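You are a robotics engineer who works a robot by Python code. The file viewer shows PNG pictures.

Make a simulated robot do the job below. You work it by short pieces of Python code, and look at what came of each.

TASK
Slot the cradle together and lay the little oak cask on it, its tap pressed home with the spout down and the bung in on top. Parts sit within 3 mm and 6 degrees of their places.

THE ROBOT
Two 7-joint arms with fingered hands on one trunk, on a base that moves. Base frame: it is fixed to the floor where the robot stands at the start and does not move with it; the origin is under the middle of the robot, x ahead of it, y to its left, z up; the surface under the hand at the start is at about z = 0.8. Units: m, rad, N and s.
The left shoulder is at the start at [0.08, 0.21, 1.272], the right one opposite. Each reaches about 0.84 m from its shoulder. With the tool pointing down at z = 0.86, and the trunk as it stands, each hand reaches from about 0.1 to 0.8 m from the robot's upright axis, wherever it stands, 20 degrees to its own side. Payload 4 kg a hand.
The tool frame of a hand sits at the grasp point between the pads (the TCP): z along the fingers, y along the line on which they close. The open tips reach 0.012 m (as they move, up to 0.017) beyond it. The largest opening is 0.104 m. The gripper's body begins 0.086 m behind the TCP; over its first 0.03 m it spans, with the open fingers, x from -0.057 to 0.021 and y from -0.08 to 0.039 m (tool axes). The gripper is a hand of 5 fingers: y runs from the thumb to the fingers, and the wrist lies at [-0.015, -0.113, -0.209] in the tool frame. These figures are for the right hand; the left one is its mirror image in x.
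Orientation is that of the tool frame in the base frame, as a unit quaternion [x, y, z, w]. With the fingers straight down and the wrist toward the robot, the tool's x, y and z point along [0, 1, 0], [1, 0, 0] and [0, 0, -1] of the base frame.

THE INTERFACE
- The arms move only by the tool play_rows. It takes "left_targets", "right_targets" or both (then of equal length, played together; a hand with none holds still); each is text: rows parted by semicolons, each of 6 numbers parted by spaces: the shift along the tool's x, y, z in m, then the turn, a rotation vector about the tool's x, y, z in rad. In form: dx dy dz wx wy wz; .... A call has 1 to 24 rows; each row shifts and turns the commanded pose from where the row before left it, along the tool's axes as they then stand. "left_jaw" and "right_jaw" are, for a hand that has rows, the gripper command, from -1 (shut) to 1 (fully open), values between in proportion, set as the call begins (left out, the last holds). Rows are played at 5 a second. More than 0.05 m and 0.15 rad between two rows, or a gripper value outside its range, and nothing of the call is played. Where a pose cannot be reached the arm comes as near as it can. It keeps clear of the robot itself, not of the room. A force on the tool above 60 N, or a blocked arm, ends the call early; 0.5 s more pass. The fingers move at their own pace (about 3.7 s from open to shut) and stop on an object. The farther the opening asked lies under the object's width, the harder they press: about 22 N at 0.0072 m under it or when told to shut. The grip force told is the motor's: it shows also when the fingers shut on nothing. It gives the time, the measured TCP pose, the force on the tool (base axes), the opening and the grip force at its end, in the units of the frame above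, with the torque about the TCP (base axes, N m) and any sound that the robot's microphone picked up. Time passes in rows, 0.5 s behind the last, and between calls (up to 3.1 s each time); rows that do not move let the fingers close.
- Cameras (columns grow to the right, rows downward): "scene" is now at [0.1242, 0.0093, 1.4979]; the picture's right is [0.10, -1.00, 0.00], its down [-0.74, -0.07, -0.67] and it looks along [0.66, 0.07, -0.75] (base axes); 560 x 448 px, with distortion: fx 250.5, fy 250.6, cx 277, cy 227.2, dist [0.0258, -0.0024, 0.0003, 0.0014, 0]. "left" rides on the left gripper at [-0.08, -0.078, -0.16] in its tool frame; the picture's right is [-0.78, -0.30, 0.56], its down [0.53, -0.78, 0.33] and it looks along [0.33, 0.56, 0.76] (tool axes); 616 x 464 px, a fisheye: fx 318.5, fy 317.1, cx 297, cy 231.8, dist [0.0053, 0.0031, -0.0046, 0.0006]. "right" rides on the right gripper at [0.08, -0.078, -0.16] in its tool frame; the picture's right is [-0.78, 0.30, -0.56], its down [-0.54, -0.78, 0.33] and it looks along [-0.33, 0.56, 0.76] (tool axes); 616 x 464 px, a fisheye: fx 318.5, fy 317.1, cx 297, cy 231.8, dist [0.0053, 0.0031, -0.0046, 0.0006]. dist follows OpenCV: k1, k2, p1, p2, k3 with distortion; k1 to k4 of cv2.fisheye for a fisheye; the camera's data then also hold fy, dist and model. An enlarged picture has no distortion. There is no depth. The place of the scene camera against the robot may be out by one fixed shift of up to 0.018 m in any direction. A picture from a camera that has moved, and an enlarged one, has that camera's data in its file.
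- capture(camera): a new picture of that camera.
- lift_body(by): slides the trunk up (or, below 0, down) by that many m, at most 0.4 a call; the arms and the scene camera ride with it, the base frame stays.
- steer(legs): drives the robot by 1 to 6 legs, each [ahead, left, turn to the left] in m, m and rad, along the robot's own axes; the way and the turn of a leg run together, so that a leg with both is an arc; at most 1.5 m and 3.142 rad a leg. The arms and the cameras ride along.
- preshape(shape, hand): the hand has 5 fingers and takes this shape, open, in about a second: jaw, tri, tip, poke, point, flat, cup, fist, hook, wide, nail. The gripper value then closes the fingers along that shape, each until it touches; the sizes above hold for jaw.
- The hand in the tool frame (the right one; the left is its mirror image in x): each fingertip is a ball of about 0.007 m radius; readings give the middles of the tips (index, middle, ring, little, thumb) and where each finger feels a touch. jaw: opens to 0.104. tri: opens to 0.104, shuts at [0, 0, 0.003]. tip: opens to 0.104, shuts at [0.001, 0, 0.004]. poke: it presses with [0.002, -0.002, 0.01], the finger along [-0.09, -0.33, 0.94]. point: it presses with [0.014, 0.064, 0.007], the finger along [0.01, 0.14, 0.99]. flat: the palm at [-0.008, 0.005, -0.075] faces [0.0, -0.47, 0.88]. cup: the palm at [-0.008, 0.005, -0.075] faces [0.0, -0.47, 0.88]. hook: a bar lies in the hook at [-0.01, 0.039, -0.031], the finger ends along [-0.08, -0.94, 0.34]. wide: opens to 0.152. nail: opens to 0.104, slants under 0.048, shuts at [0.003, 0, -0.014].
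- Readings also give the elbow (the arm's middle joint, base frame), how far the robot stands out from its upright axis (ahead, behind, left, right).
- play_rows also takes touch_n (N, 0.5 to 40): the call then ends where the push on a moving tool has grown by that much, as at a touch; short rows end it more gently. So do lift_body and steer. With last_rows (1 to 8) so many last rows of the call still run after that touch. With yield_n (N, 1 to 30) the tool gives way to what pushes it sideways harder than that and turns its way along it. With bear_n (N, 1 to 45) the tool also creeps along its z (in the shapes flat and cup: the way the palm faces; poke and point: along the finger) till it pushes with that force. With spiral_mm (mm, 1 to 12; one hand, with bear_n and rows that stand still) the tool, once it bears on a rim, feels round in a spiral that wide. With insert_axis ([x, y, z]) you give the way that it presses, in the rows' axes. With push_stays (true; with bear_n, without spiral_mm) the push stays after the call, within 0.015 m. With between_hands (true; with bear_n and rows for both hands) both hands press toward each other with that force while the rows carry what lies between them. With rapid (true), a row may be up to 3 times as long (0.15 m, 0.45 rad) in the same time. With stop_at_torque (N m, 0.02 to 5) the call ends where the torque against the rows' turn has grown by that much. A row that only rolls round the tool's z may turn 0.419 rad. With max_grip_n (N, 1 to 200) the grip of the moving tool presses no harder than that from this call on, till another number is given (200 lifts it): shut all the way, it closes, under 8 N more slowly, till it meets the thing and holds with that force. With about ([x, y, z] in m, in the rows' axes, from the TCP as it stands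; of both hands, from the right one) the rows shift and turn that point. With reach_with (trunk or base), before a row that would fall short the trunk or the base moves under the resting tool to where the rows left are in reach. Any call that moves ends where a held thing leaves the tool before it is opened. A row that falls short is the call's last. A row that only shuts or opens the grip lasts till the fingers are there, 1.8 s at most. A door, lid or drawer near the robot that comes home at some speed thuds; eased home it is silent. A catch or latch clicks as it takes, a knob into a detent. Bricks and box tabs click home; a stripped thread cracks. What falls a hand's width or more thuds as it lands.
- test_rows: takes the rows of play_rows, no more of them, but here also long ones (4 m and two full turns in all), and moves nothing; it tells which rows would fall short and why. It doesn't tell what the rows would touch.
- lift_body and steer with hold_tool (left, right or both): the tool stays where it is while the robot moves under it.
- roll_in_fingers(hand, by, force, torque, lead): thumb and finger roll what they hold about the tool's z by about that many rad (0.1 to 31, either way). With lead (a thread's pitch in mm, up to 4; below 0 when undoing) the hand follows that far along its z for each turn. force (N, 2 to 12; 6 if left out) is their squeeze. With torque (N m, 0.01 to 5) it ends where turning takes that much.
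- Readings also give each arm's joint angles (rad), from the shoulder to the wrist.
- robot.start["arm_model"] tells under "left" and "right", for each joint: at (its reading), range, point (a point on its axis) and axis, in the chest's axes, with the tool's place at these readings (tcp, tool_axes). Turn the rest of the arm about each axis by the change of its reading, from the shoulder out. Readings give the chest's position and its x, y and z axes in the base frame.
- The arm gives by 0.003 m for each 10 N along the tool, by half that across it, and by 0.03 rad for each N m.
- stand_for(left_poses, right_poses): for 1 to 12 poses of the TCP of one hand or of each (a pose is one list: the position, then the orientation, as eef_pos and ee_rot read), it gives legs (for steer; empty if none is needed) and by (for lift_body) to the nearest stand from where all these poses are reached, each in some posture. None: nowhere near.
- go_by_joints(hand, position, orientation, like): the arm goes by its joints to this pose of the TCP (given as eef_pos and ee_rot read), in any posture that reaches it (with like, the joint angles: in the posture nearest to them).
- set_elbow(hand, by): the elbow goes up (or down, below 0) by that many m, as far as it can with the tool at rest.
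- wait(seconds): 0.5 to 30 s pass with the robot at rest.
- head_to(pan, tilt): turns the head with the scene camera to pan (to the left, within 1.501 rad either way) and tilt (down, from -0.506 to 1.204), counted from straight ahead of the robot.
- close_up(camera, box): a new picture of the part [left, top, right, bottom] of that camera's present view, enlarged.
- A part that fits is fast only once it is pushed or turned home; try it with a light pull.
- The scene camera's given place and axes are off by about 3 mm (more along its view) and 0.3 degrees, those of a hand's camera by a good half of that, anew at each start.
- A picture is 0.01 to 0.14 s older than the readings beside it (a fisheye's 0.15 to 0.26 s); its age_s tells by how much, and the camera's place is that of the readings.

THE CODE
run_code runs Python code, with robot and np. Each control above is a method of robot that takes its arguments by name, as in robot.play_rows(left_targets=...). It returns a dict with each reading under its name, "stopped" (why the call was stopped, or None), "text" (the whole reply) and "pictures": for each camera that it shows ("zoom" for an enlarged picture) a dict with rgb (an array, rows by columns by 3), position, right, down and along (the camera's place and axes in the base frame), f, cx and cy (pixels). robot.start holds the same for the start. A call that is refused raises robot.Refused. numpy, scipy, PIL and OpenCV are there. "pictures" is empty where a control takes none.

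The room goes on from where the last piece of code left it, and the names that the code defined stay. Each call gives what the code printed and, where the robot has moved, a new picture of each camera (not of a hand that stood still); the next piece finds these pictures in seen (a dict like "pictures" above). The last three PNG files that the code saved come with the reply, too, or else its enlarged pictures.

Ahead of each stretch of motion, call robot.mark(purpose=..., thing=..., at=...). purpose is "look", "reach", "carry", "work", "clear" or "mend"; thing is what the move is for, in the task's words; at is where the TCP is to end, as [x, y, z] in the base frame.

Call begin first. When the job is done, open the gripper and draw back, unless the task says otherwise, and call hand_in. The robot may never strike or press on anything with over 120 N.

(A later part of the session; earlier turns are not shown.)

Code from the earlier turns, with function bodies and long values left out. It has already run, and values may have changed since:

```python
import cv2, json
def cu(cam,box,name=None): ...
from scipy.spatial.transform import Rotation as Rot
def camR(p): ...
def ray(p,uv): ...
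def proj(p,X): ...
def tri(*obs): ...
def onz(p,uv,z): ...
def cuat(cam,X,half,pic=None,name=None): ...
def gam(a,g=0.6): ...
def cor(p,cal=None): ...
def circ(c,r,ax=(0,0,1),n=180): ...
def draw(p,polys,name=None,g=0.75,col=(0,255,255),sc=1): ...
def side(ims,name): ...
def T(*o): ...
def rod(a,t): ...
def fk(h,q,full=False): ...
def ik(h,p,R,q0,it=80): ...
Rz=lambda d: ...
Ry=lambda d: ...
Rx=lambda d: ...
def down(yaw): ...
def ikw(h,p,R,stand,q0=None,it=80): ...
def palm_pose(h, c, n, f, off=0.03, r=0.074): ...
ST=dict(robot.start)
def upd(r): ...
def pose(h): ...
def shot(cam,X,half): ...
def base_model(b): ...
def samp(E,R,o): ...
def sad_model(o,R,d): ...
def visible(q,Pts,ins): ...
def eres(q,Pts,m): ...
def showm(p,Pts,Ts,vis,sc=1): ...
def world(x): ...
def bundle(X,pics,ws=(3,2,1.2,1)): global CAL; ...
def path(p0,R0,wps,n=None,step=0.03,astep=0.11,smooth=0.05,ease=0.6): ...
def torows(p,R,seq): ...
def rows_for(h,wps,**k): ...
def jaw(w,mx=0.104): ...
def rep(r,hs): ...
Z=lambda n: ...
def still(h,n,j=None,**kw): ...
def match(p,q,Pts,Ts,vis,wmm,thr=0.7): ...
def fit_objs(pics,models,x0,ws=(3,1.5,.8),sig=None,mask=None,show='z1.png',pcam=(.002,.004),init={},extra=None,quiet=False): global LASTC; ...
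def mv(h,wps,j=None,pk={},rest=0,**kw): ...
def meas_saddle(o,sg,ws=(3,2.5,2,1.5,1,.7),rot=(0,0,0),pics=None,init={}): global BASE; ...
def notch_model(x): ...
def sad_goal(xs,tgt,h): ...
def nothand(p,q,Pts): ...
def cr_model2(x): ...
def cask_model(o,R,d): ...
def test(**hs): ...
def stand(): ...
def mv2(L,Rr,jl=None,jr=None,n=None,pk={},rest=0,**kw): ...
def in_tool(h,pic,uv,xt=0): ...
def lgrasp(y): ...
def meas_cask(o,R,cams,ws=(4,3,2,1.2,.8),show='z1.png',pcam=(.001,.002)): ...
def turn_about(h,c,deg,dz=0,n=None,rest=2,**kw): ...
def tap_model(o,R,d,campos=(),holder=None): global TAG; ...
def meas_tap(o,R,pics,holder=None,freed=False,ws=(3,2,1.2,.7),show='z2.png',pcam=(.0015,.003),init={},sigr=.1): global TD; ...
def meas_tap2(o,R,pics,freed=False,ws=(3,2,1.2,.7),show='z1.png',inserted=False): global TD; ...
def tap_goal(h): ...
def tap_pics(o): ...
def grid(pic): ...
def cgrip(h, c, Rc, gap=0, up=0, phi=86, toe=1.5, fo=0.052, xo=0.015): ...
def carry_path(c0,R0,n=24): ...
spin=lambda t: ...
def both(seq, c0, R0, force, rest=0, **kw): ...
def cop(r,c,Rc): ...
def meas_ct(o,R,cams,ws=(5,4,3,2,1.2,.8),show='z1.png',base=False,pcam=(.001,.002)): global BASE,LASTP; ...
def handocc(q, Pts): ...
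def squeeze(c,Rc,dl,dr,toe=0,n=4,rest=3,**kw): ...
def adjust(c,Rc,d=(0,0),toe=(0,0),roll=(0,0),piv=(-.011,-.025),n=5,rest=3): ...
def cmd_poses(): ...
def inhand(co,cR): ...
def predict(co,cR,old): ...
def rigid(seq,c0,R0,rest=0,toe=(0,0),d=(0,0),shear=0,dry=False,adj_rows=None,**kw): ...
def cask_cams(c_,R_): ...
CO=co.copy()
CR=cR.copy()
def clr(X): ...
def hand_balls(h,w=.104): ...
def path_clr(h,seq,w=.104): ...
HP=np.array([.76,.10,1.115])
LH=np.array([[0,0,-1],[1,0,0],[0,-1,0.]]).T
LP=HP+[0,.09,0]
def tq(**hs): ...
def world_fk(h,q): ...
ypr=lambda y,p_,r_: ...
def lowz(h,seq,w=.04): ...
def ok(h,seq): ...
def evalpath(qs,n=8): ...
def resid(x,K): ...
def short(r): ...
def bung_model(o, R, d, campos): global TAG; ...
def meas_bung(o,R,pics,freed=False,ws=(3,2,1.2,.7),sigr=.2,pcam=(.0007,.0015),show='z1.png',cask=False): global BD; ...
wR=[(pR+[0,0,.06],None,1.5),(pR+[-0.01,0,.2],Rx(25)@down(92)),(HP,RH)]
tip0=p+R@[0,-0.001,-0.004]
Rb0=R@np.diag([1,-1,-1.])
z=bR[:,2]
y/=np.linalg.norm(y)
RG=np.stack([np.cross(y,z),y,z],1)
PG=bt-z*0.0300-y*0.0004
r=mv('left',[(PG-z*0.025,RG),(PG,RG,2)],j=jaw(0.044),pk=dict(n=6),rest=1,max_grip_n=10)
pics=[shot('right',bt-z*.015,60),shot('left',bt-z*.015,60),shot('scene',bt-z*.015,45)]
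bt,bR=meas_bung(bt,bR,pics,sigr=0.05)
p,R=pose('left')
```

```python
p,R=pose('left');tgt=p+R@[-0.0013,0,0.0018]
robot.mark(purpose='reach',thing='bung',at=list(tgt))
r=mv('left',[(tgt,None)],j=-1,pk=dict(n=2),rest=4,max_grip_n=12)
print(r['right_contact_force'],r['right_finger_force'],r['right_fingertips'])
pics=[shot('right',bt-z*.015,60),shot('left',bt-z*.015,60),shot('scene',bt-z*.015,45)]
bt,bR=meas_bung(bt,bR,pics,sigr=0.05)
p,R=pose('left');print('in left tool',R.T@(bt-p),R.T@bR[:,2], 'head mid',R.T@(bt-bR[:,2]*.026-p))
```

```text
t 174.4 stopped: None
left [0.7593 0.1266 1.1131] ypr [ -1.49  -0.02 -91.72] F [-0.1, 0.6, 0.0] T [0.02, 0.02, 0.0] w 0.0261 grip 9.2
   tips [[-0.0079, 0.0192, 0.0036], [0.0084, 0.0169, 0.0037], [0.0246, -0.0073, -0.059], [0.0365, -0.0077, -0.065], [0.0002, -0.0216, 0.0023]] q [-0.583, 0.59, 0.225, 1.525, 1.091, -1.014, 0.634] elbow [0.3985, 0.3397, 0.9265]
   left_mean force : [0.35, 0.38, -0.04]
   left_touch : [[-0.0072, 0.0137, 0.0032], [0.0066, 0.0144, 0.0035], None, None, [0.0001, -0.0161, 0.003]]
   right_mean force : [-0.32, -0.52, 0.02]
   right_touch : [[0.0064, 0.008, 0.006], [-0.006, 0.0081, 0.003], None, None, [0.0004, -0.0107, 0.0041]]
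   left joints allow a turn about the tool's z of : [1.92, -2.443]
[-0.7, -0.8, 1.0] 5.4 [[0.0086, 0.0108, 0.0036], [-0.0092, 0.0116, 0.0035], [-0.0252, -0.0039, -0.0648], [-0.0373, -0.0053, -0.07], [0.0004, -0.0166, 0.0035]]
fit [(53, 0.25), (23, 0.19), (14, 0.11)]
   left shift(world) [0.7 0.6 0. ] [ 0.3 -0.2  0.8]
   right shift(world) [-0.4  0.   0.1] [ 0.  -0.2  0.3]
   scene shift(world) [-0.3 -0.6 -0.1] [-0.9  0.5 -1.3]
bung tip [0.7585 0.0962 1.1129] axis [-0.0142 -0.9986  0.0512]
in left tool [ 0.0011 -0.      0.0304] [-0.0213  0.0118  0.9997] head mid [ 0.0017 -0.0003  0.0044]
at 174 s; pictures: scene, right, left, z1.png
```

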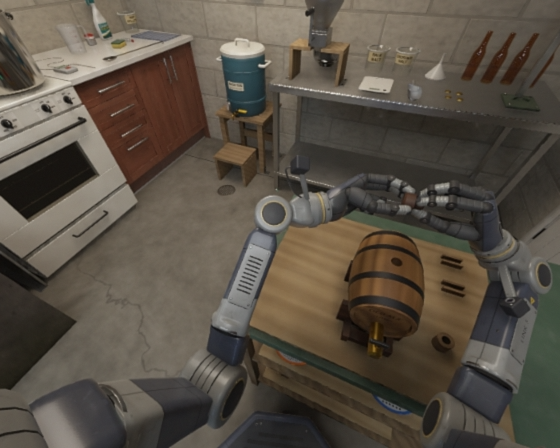

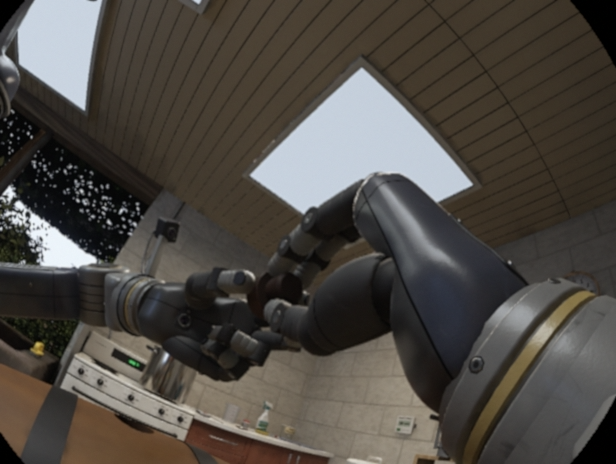

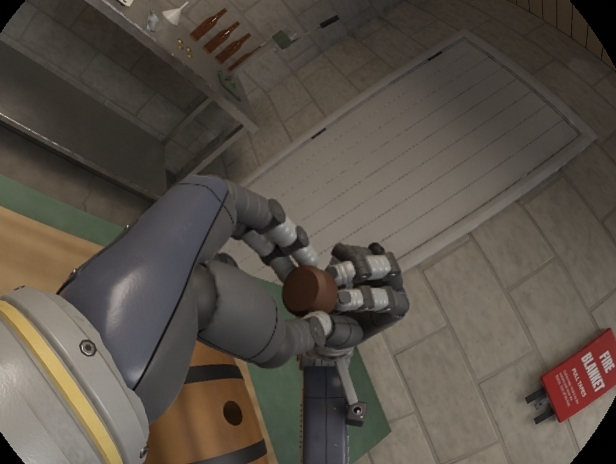

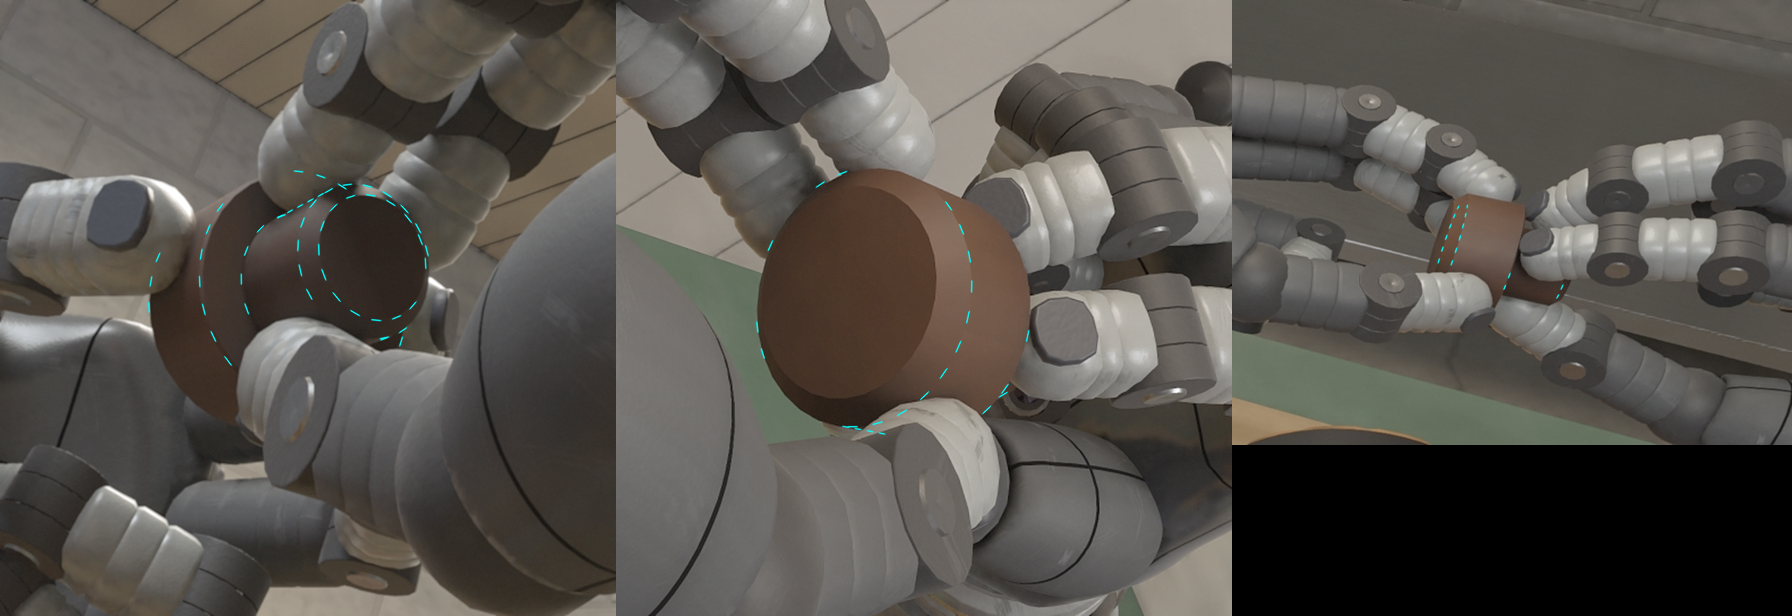

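```python
pR,RR=pose('right')
robot.mark(purpose='clear',thing='bung',at=list(pR))
r=still('right',2,j=jaw(0.04))
print(r.get('left_touch'),r['left_finger_force'],r['left_fingertips'])
pics=[shot('right',bt-z*.015,60),shot('left',bt-z*.015,60),shot('scene',bt-z*.015,45)]
bt,bR=meas_bung(bt,bR,pics,sigr=0.05)
p,R=pose('left');print('in left tool',R.T@(bt-p),R.T@bR[:,2], 'head mid',R.T@(bt-bR[:,2]*.026-p))
bl=R.T@(bt-p);blR=R.T@bR
```

```text
t 176.0 stopped: None
code103:3: UserWarning: Gimbal lock detected. Setting third angle to zero since it is not possible to uniquely determine all angles.
  r=still('right',2,j=jaw(0.04))
right [0.7586 0.1012 1.1138] ypr [ 89.84 -90.     0.  ] F [-0.1, 0.3, 0.7] T [-0.02, -0.02, -0.01] w 0.04 grip 0.1
   tips [[0.0076, 0.0271, 0.004], [-0.0095, 0.0262, 0.0043], [-0.0247, -0.0068, -0.0562], [-0.0371, -0.0088, -0.0629], [0.0007, -0.0281, 0.0024]] q [0.555, 0.464, -0.033, 1.368, -0.88, 1.585, 1.909] elbow [0.4945, -0.0465, 0.9069]
   left_mean force : [0.21, 0.18, 0.01]
   left_touch : [[-0.0068, 0.0137, 0.0038], [0.0068, 0.0138, 0.0036], None, None, [-0.0003, -0.0168, 0.0025]]
   right_mean force : [-0.03, -0.13, 0.01]
   right joints allow a turn about the tool's z of : [0.873, -5.061]
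[[-0.0068, 0.0137, 0.0038], [0.0068, 0.0138, 0.0036], None, None, [-0.0003, -0.0168, 0.0025]] 9.6 [[-0.0079, 0.0192, 0.0036], [0.0087, 0.0186, 0.0039], [0.0258, -0.0054, -0.0648], [0.037, -0.0062, -0.0702], [0.0002, -0.0216, 0.0023]]
fit [(64, 0.16), (28, 0.07), (31, 0.13)]
   left shift(world) [0.9 0.6 0.1] [ 0.1 -0.3  1.1]
   right shift(world) [-0.4 -0.   0.1] [ 0.1 -0.2  0.3]
   scene shift(world) [-0.5 -0.6 -0.2] [-0.7  1.  -1.4]
bung tip [0.7584 0.0959 1.1123] axis [-0.0117 -0.9997  0.0226]
in left tool [ 0.0019 -0.0002  0.0307] [0.0074 0.0122 0.9999] head mid [ 0.0017 -0.0005  0.0047]
at 176 s; pictures: scene, right, z1.png
```

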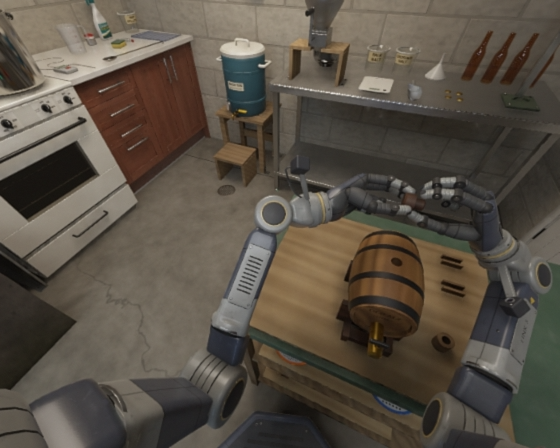

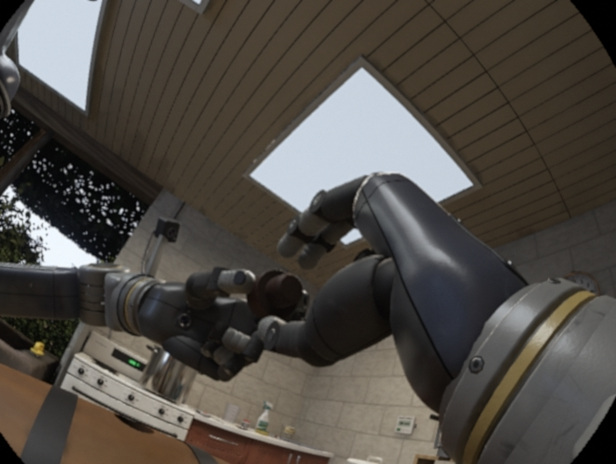

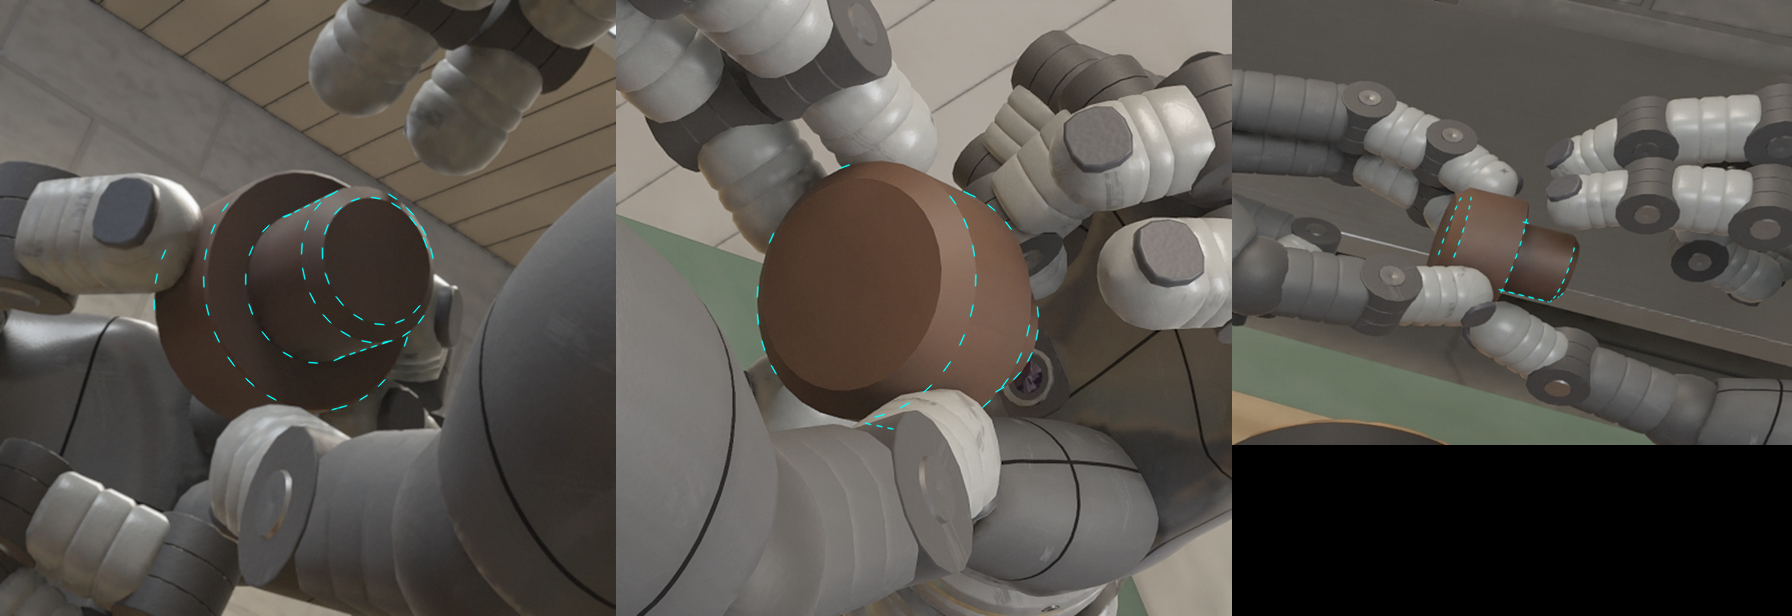

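```python
pR,RR=pose('right');pL,RL=pose('left')
hole=CO+CR@[0.0722,0,0]
bl=np.array([0.0008,-0.0005,0.0307])
RI=down(-8)
PA=hole+[0,0,0.016]-RI@bl
PR2=np.array([0.70,-0.10,1.07]);RR2=Rz(-8)@Rx(42)@down(90)
wR=[(pR+[0,-0.05,0],None,1.5),(pR+[-0.015,-0.13,-0.01],Rx(70)@down(90)),(PR2,RR2)]
sR=path(pR,RR,wR,n=14);sR=sR+[sR[-1]]*6
sL=[(pL,RL)]*3+path(pL,RL,[(PA+[0.006,0.003,0.03],Rx(-8)@RI),(PA,RI,2)],n=17)
tq(left=sL,right=sR)
print(path_clr('right',sR,0.04));print(path_clr('left',sL,0.03))
print([int(1000*clr((p_+R_@bl)[None])[0]) for p_,R_ in sL])
tq(left=sL[3:]+[(PA-[0,0,.02],RI),(PA-[0,0,.045],RI)])
BL=hand_balls('left',.03);BR=hand_balls('right',.04)
d=[]
for (a,A),(b,B_) in zip(sL,sR):
    X=BL[:,:3]@A.T+a;Y=BR[:,:3]@B_.T+b
    d.append(int(1000*(np.linalg.norm(X[:,None]-Y[None],axis=2)-BL[:,3][:,None]-BR[:,3][None]).min()))
print(d)
```

```text
every row is in reach
[70, 74, 77, 81, 87, 96, 108, 118, 125, 133, 142, 147, 149, 150, 150, 150, 150, 150, 150, 150]
[74, 74, 74, 76, 80, 84, 87, 84, 81, 79, 76, 74, 71, 69, 67, 64, 57, 48, 40, 34]
[109, 109, 109, 105, 101, 96, 90, 84, 78, 72, 67, 62, 58, 54, 50, 46, 38, 29, 21, 15]
    every row is in reach
[18, 28, 42, 56, 72, 87, 102, 115, 124, 132, 142, 150, 157, 160, 158, 155, 144, 131, 120, 113]
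at 176 s; pictures: scene
```

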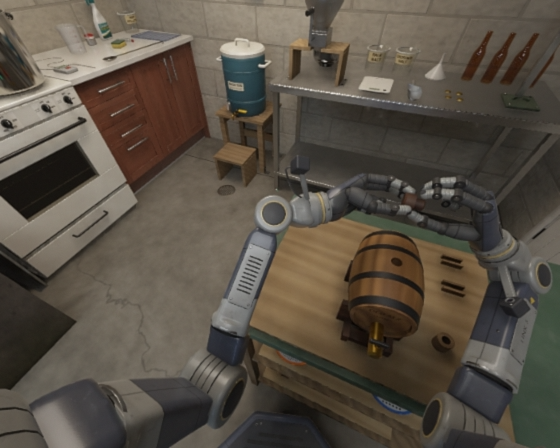

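```python
robot.mark(purpose='carry',thing='bung',at=list(PA))
r=upd(robot.play_rows(left_targets=torows(pL,RL,sL)+'; '+Z(2),right_targets=torows(pR,RR,sR)+'; '+Z(2)));rep(r,['left','right'])
print(short(r))
p,R=pose('left');bt=p+R@bl;bR=R@blR
pics=[shot('right',hole+[0,0,.015],50),shot('left',hole+[0,0,.015],60),shot('scene',hole+[0,0,.015],45)]
side([gam(q['rgb']) for q in pics],'v.png')
```

```text
t 180.5 stopped: None
left [0.7069 0.0994 1.0527] ypr [-7.95 -0.32  0.02] F [-0.4, 0.4, 0.3] T [0.02, 0.03, 0.01] w 0.0234 grip 9.5
   tips [[-0.0079, 0.0192, 0.0036], [0.0087, 0.0186, 0.0039], [0.0253, -0.004, -0.0647], [0.037, -0.0062, -0.0702], [0.0002, -0.0216, 0.0023]] q [-0.613, 1.122, -0.52, 1.421, 0.145, -1.887, 0.642] elbow [0.51, 0.3125, 1.0369]
right [ 0.6999 -0.1007  1.0712] ypr [ 81.78 -41.69   0.31] F [-0.1, 0.0, -0.7] T [-0.02, 0.0, 0.0] w 0.04 grip 0.1
   tips [[0.0076, 0.0271, 0.004], [-0.0095, 0.0262, 0.0043], [-0.0249, -0.0071, -0.0552], [-0.0356, -0.0075, -0.0624], [0.0007, -0.0281, 0.0024]] q [1.44, 0.862, -0.541, 1.415, -1.072, 1.967, 2.112] elbow [0.4613, -0.2171, 0.9793]
   left_mean force : [0.01, -0.02, 0.07]
   left_touch : [[-0.0073, 0.0141, 0.0043], [0.0073, 0.0133, 0.0042], None, None, [-0.0007, -0.0161, 0.0029]]
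   right_mean force : [-0.46, -0.25, -0.26]
   left joints allow a turn about the tool's z of : [2.269, -0.349]
   right joints allow a turn about the tool's z of : [0.873, -1.222]
False
at 181 s; pictures: scene, right, left, v.png
```

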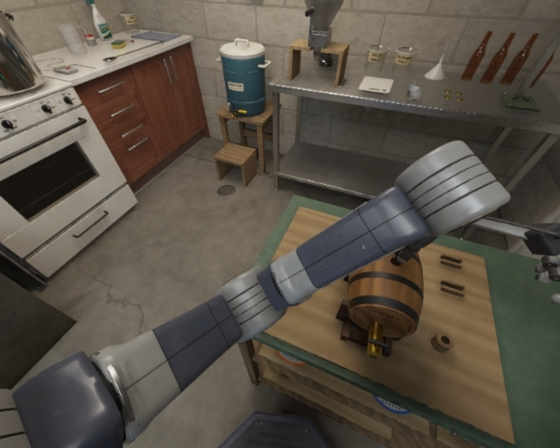

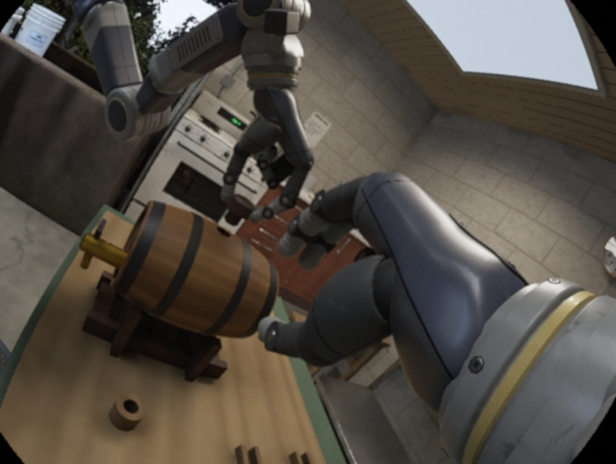

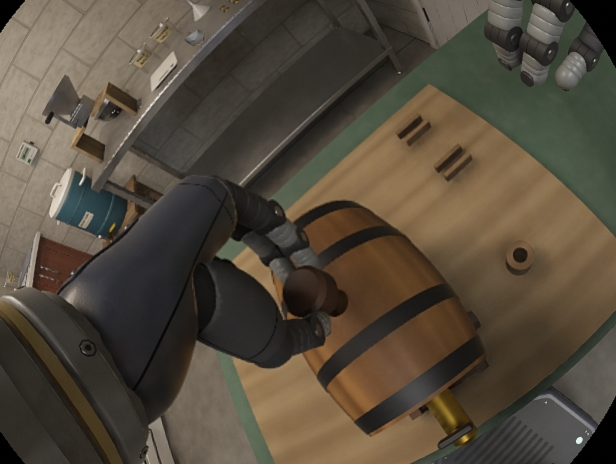

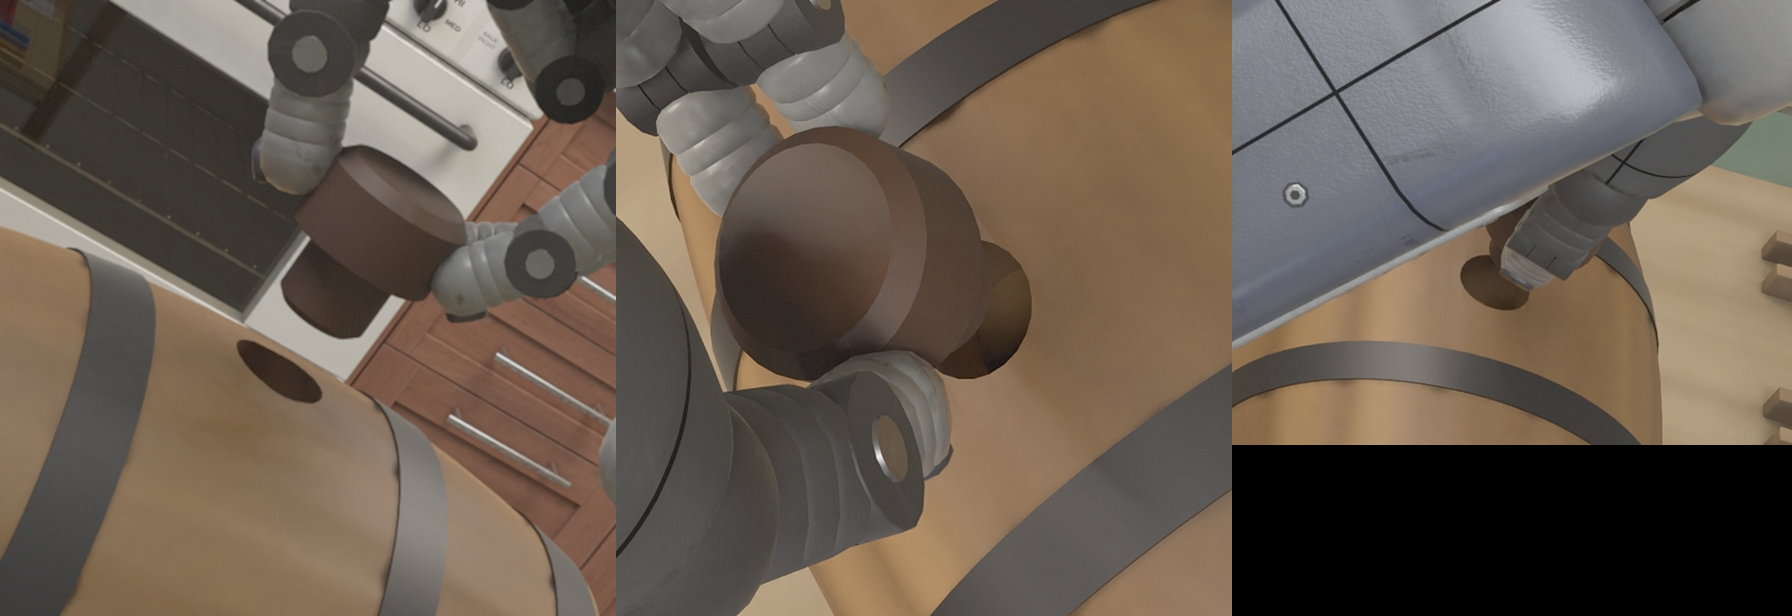

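```python
pics=[shot('right',hole+[0,0,.015],50),shot('left',hole+[0,0,.015],60)]
pics[0]['hm']=np.zeros(pics[0]['rgb'].shape[:2],bool)
pics[0]['hm'][60:205,240:355]=True;pics[0]['hm'][215:330,425:616]=True
bt,bR=meas_bung(bt,bR,pics,sigr=0.05,cask=True,pcam=(.0015,.004),ws=(4,3,2,1.2,.7))
print('tip-hole',bt-hole,'hole axis',-CR[:,0])
print('in left tool',R.T@(bt-p),R.T@bR[:,2])
```

```text
fit [(133, 0.15), (81, 0.13)]
   left shift(world) [-0.6 -0.2  0.5] [0.2 0.5 0.2]
   right shift(world) [0.4 0.  1.1] [ 1.8  3.9 -1. ]
bung tip [0.7052 0.0983 1.023 ] axis [ 0.0088 -0.0066 -0.9999]
tip-hole [-0.0012 -0.0022  0.0152] hole axis [ 0.0058  0.0033 -1.    ]
in left tool [-0.0013 -0.0017  0.0297] [-0.0057  0.004   1.    ]
at 181 s; pictures: z1.png
```

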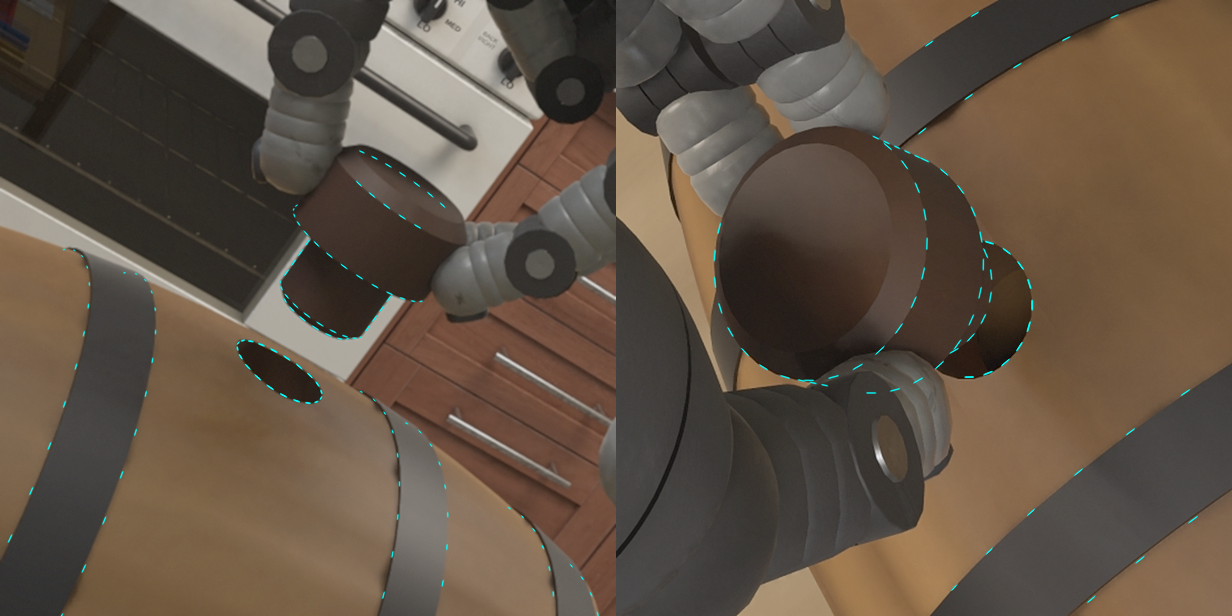

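```python
p,R=pose('left');bl=R.T@(bt-p);blR=R.T@bR
ax=-CR[:,0];dR=Rot.from_rotvec(np.cross(bR[:,2],ax)).as_matrix();RI=dR@R
P1=hole-ax*0.002-RI@bl
robot.mark(purpose='carry',thing='bung',at=list(P1))
r=mv('left',[(P1-ax*.006,RI),(P1,RI)],pk=dict(n=4),rest=2)
def mb(hm=True):
    global bt,bR,pics
    p,R=pose('left');bt=p+R@bl;bR=R@blR
    pics=[shot('right',hole+[0,0,.008],50),shot('left',hole+[0,0,.008],70)]
    m=np.zeros(pics[0]['rgb'].shape[:2],np.uint8)
    if hm:
        for i in (0,1,4):
            X=p+R@np.array(ST['left_fingertips'][i]);uv=proj(cor(pics[0]),X)[0]
            cv2.circle(m,tuple(int(v) for v in uv),48,1,-1)
    pics[0]['hm']=m>0
    bt,bR=meas_bung(bt,bR,pics,sigr=0.05,cask=True,pcam=(.0015,.004),ws=(4,3,2,1.2,.7))
    print('tip-hole',bt-hole,'hole axis',-CR[:,0])
    print('in left tool',R.T@(bt-p),R.T@bR[:,2])
mb()
```

```text
t 181.8 stopped: None
left [0.7085 0.1003 1.0413] ypr [-8.03 -0.04  0.57] F [-0.1, 0.4, 0.2] T [-0.02, -0.04, 0.02] w 0.0234 grip 9.4
   tips [[-0.0079, 0.0192, 0.0036], [0.0087, 0.0186, 0.0039], [0.0253, -0.004, -0.0647], [0.037, -0.0062, -0.0702], [0.0002, -0.0216, 0.0023]] q [-0.606, 1.096, -0.527, 1.421, 0.136, -1.868, 0.639] elbow [0.5042, 0.3163, 1.0299]
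   left_mean force : [-0.22, 0.05, 0.03]
   left_touch : [[-0.0071, 0.0137, 0.0039], [0.0066, 0.0135, 0.0045], None, None, [0.0005, -0.0161, 0.0034]]
   right_mean force : [-0.02, 0.07, -0.24]
   left joints allow a turn about the tool's z of : [2.269, -1.571]
fit [(131, 0.18), (87, 0.13)]
   left shift(world) [-0.5  0.3  0.6] [-0.7 -0.1  1.2]
   right shift(world) [0.4 0.2 1.3] [ 0.5  3.  -1. ]
bung tip [0.7069 0.1003 1.0106] axis [ 0.004  -0.0026 -1.    ]
tip-hole [ 0.0005 -0.0002  0.0028] hole axis [ 0.0058  0.0033 -1.    ]
in left tool [-0.0006 -0.0016  0.0307] [-0.0119  0.0036  0.9999]
at 182 s; pictures: scene, left, z1.png
```

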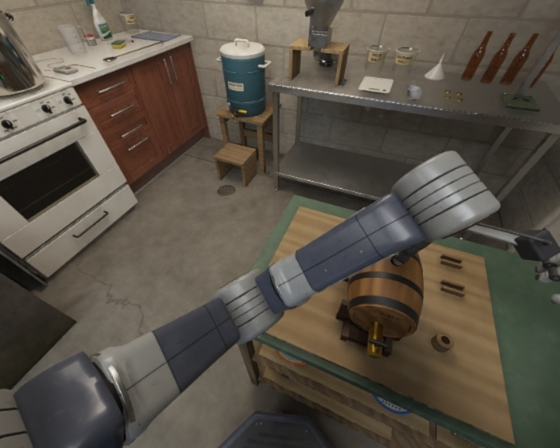

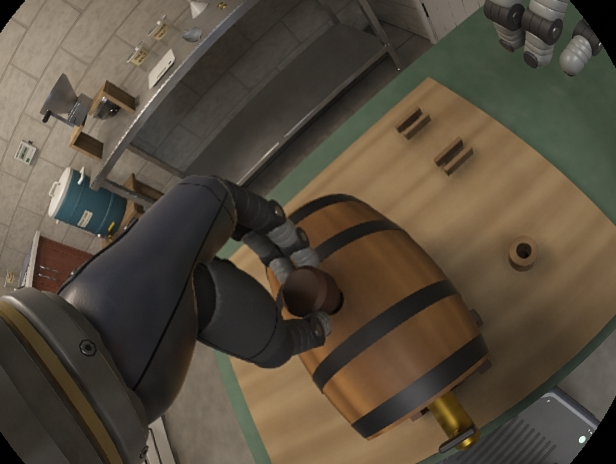

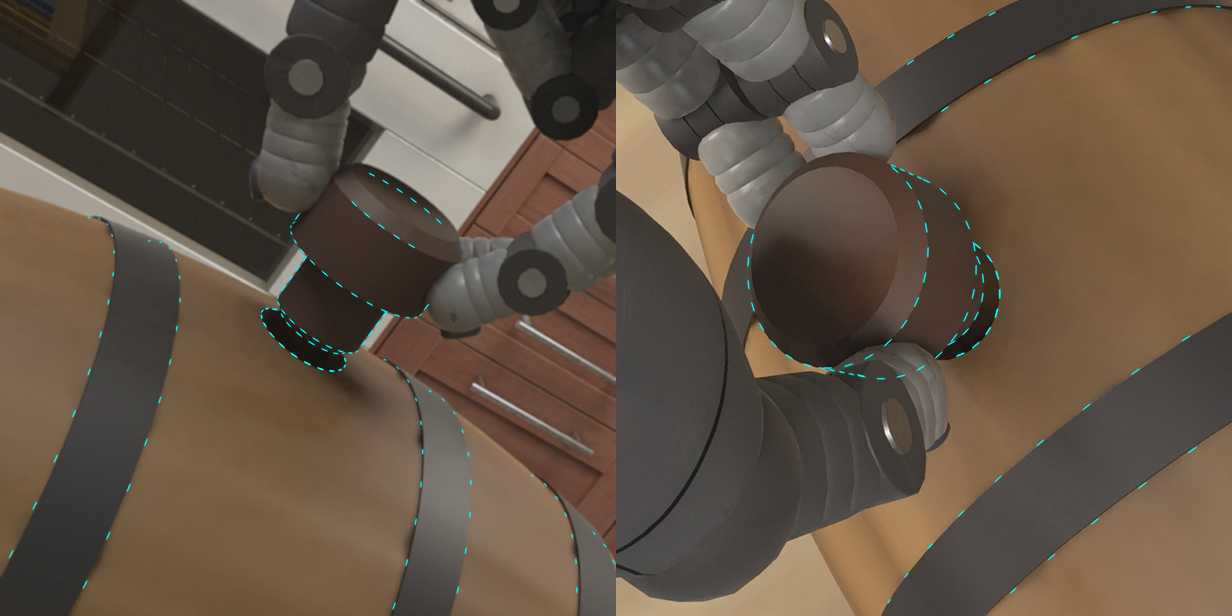

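```python
p,R=pose('left');bl=R.T@(bt-p);blR=R.T@bR
P2=p+ax*0.0245+np.array([-0.0004,0.0002,0])
robot.mark(purpose='work',thing='bung',at=list(p+ax*0.019))
r=mv('left',[(P2,None)],j=-1,pk=dict(n=14,ease=0),touch_n=8,max_grip_n=16)
mb()
```

```text
t 185.4 stopped: stopped in row 14 (left hand): the force on the tool changed by as much as was asked; the commanded pose now lies on the row's line, as far along as the tool got
left [0.7094 0.1021 1.0212] ypr [-8.03 -0.3   0.35] F [-0.6, 1.5, 1.2] T [0.01, -0.02, 0.01] w 0.0232 grip 15.8
   tips [[-0.0084, 0.0176, 0.0038], [0.0087, 0.0186, 0.0039], [0.0253, -0.004, -0.0647], [0.037, -0.0062, -0.0702], [0.0, -0.0204, 0.0031]] q [-0.597, 1.044, -0.541, 1.436, 0.117, -1.827, 0.648] elbow [0.4977, 0.322, 1.016]
   left_touch : [[-0.007, 0.0129, 0.0039], [0.0061, 0.014, 0.0032], None, None, [-0.0001, -0.0164, 0.0031]]
   left joints allow a turn about the tool's z of : [2.269, -0.524]
   stopped in row 14 (left hand) : the force on the tool changed by as much as was asked; the commanded pose now lies on the row's line, as far along as the tool got
fit [(65, 0.22), (55, 0.13)]
   left shift(world) [-0.9 -0.1 -0.3] [-0.   1.5  0.4]
   right shift(world) [ 0.8 -0.   0.7] [ 0.9  3.5 -0.9]
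bung tip [0.7067 0.1003 0.9912] axis [ 0.0008  0.0064 -1.    ]
tip-hole [ 0.0003 -0.0002 -0.0166] hole axis [ 0.0058  0.0033 -1.    ]
in left tool [-0.0023 -0.0026  0.0299] [ 0.0004 -0.0053  1.    ]
at 185 s; pictures: scene, left, z1.png
```

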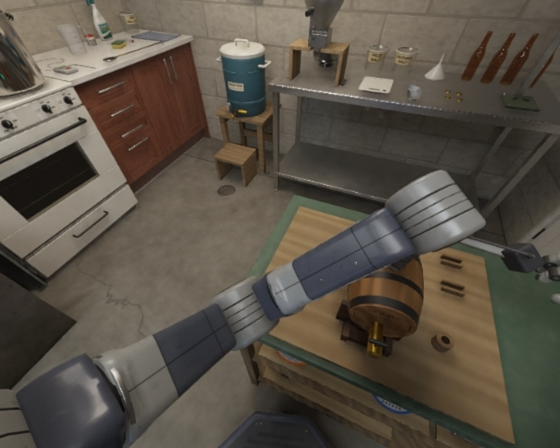

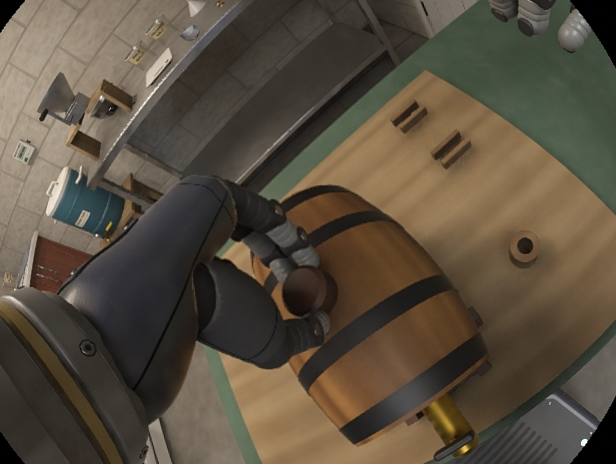

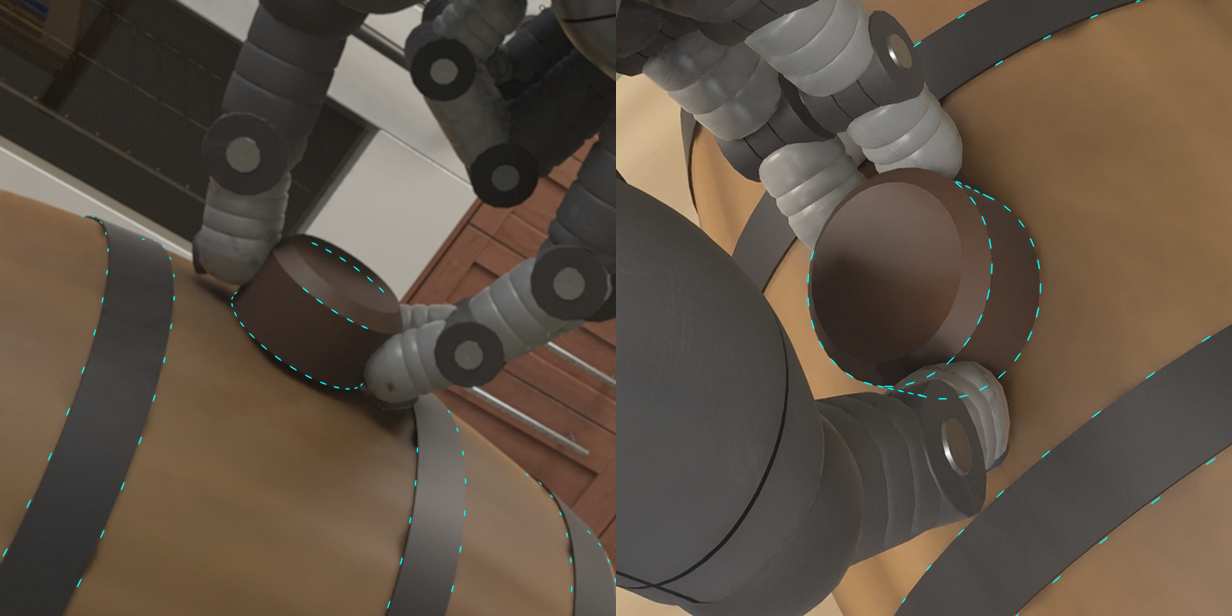

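```python
print([l for l in r['text'].split('\n') if 'sound' in l or 'hear' in l or 'micro' in l])
p,R=pose('left')
robot.mark(purpose='work',thing='bung',at=list(p+ax*0.001))
r=mv('left',[(p+ax*0.009,None)],pk=dict(n=6,ease=0),rest=2,touch_n=15)
print(r['text'])
mb()
```

```text
[]
t 187.1 stopped: None
left [0.7092 0.1008 1.0191] ypr [-8.03 -0.62  0.37] F [-0.1, 1.6, 14.6] T [0.03, -0.02, -0.01] w 0.0241 grip 15.8
   tips [[-0.0084, 0.0176, 0.0038], [0.009, 0.0171, 0.0033], [0.0253, -0.004, -0.0647], [0.037, -0.0062, -0.0702], [0.0, -0.0204, 0.0031]] q [-0.597, 1.037, -0.541, 1.435, 0.113, -1.817, 0.646] elbow [0.494, 0.3233, 1.0178]
   left_mean force : [-0.75, 1.43, 15.39]
   left_touch : [[-0.0075, 0.0137, 0.005], [0.0065, 0.0136, 0.0049], None, None, [0.0002, -0.0155, 0.0028]]
   right_mean force : [0.11, 0.33, -0.39]
   left joints allow a turn about the tool's z of : [2.269, -0.524]
clock: 187.1
left_eef_pos: [0.7092, 0.1008, 1.0191]
left_ee_rot: [0.755, 0.656, 0.006, 0.002]
left_contact_force: [-0.1, 1.6, 14.6]
left_mean force: [-0.75, 1.43, 15.39]
left_torque: [0.03, -0.02, -0.01]
left_gripper_width: 0.0241
left_finger_force: 15.8
left_shape: tri
left_fingertips: [[-0.0084, 0.0176, 0.0038], [0.009, 0.0171, 0.0033], [0.0253, -0.004, -0.0647], [0.037, -0.0062, -0.0702], [0.0, -0.0204, 0.0031]]
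left_touch: [[-0.0075, 0.0137, 0.005], [0.0065, 0.0136, 0.0049], -, -, [0.0002, -0.0155, 0.0028]]
left_joint angles: [-0.597, 1.037, -0.541, 1.435, 0.113, -1.817, 0.646]
left_elbow: [0.494, 0.3233, 1.0178]
right_eef_pos: [0.6995, -0.0997, 1.0716]
right_ee_rot: [0.066, 0.932, 0.355, 0.023]
right_contact_force: [-0.1, -0.2, 0.2]
right_mean force: [0.11, 0.33, -0.39]
right_torque: [0.01, 0.01, 0.01]
right_gripper_width: 0.04
right_finger_force: 0.1
right_shape: tri
right_fingertips: [[0.0076, 0.0271, 0.004], [-0.0095, 0.0262, 0.0043], [-0.0249, -0.0071, -0.0552], [-0.0356, -0.0075, -0.0624], [0.0007, -0.0281, 0.0024]]
right_joint angles: [1.438, 0.864, -0.543, 1.41, -1.072, 1.967, 2.108]
right_elbow: [0.4613, -0.2171, 0.9793]
left joints allow a turn about the tool's z of: [2.269, -0.524]
trunk travel left (down, up): [-0.56, 0.28]
robot x, y, heading: [0.2383, 0.1627, 0.305]
stands out: [0.486, 0.27, 0.298, 0.647]
chest position: [0.2441, 0.1596, 1.1841]
chest axes: [[0.9548, 0.2973, -0.0007], [-0.2973, 0.9548, 0.0011], [0.0009, -0.0008, 1.0]]
head pan, tilt: [0.098, 0.84]
fit [(51, 0.23), (50, 0.13)]
   left shift(world) [0.3 0.2 0. ] [ 0.1 -0.5 -0.5]
   right shift(world) [-0.1 -0.5  0.3] [ 0.1  2.9 -0.4]
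bung tip [0.7076 0.0996 0.9903] axis [ 0.0196 -0.0024 -0.9998]
tip-hole [ 0.0012 -0.0009 -0.0176] hole axis [ 0.0058  0.0033 -1.    ]
in left tool [-0.0016 -0.0018  0.0288] [-0.006   0.0088  0.9999]
at 187 s; pictures: scene, z1.png
```

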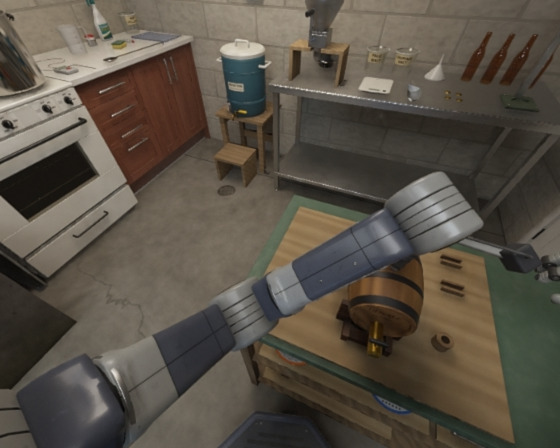

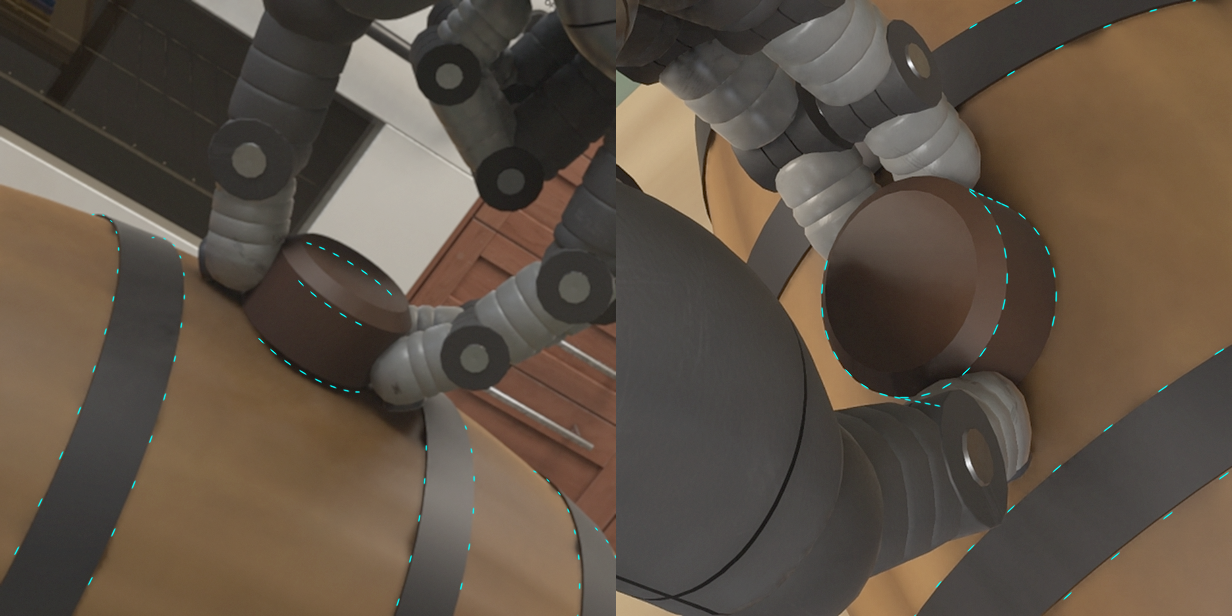

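```python
p,R=pose('left');bl=R.T@(bt-p);blR=R.T@bR
ref=pics[0]
robot.mark(purpose='work',thing='bung',at=list(p-ax*0.003))
r=mv('left',[(p-ax*0.0112+[0.0003,0.0004,0],None)],pk=dict(n=4,ease=0),rest=3)
mb()
```

```text
t 188.6 stopped: None
left [0.7079 0.1004 1.0224] ypr [-8.11  0.21  0.64] F [0.4, 0.7, 0.0] T [0.02, 0.0, 0.03] w 0.0234 grip 16.2
   tips [[-0.0084, 0.0176, 0.0038], [0.009, 0.0171, 0.0033], [0.0253, -0.004, -0.0647], [0.037, -0.0062, -0.0702], [-0.0009, -0.0212, 0.0033]] q [-0.6, 1.051, -0.536, 1.428, 0.12, -1.834, 0.642] elbow [0.5008, 0.3215, 1.0202]
   left_mean force : [-0.32, 1.12, 0.01]
   left_touch : [[-0.0076, 0.0143, 0.0033], [0.0058, 0.0141, 0.0043], None, None, [-0.0014, -0.0164, 0.0032]]
   right_mean force : [-0.32, 0.28, -0.38]
   left joints allow a turn about the tool's z of : [2.269, -0.524]
fit [(67, 0.17), (57, 0.12)]
   left shift(world) [-0.4 -0.8  0.4] [-0.3  0.   0.5]
   right shift(world) [-0.1 -0.2  0.8] [0.5 3.1 0.1]
bung tip [0.7067 0.1001 0.9927] axis [-0.0067  0.0222 -0.9997]
tip-hole [ 0.0003 -0.0004 -0.0151] hole axis [ 0.0058  0.0033 -1.    ]
in left tool [-0.0008 -0.001   0.0297] [ 0.0099 -0.0061  0.9999]
at 189 s; pictures: scene, z1.png
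```

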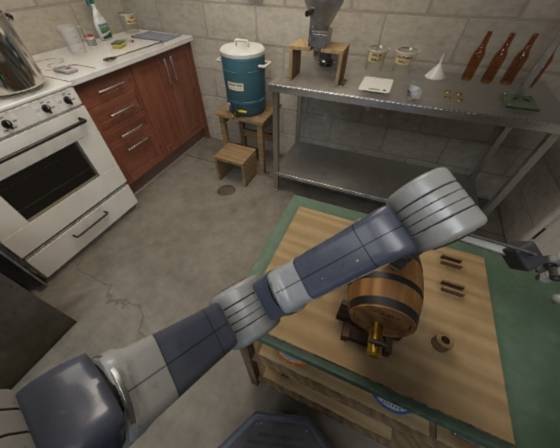

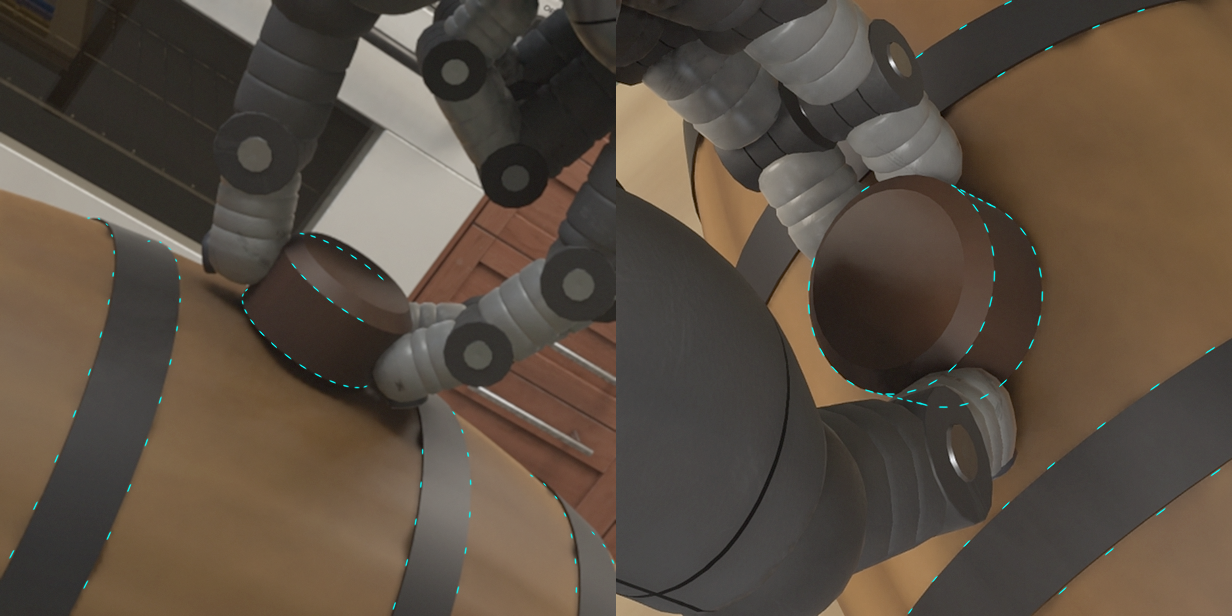

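```python
p,R=pose('left');bl=R.T@(bt-p);blR=R.T@bR
robot.mark(purpose='work',thing='bung',at=list(p+ax*0.004))
r=mv('left',[(p+ax*0.017+[-0.0004,0.0005,0],None)],pk=dict(n=8,ease=0),rest=2,touch_n=28)
print([l for l in r['text'].split('\n') if l.split(':')[0] not in robot.start])
mb()
```

```text
t 190.8 stopped: None
left [0.7086 0.1022 1.0195] ypr [-8.03 -0.81  0.06] F [-1.4, 1.1, 23.7] T [-0.01, 0.13, 0.0] w 0.0241 grip 16.0
   tips [[-0.0084, 0.0176, 0.0038], [0.009, 0.0171, 0.0033], [0.0253, -0.004, -0.0647], [0.037, -0.0062, -0.0702], [-0.0009, -0.0212, 0.0033]] q [-0.595, 1.033, -0.536, 1.436, 0.112, -1.81, 0.644] elbow [0.4976, 0.3186, 1.0146]
   left_mean force : [-0.27, 0.96, 23.84]
   left_touch : [[-0.0068, 0.0147, 0.0041], [0.0074, 0.0137, 0.0054], None, None, [-0.0018, -0.019, 0.0044]]
   right_mean force : [-0.14, 0.15, 0.12]
   left joints allow a turn about the tool's z of : [2.269, -0.524]
['left_mean force: [-0.27, 0.96, 23.84]', 'left_touch: [[-0.0068, 0.0147, 0.0041], [0.0074, 0.0137, 0.0054], -, -, [-0.0018, -0.019, 0.0044]]', 'right_mean force: [-0.14, 0.15, 0.12]', "left joints allow a turn about the tool's z of: [2.269, -0.524]"]
fit [(67, 0.21), (54, 0.09)]
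   left shift(world) [-1.4 -0.3  1. ] [-0.1  0.4  0.9]
   right shift(world) [-0.1 -0.2  0.9] [2.  3.5 0.1]
bung tip [0.7072 0.0999 0.9912] axis [ 0.0078  0.0054 -1.    ]
tip-hole [ 0.0008 -0.0006 -0.0167] hole axis [ 0.0058  0.0033 -1.    ]
in left tool [-0.0025 -0.0015  0.0283] [ 0.0055 -0.0071  1.    ]
at 191 s; pictures: scene, z1.png
```

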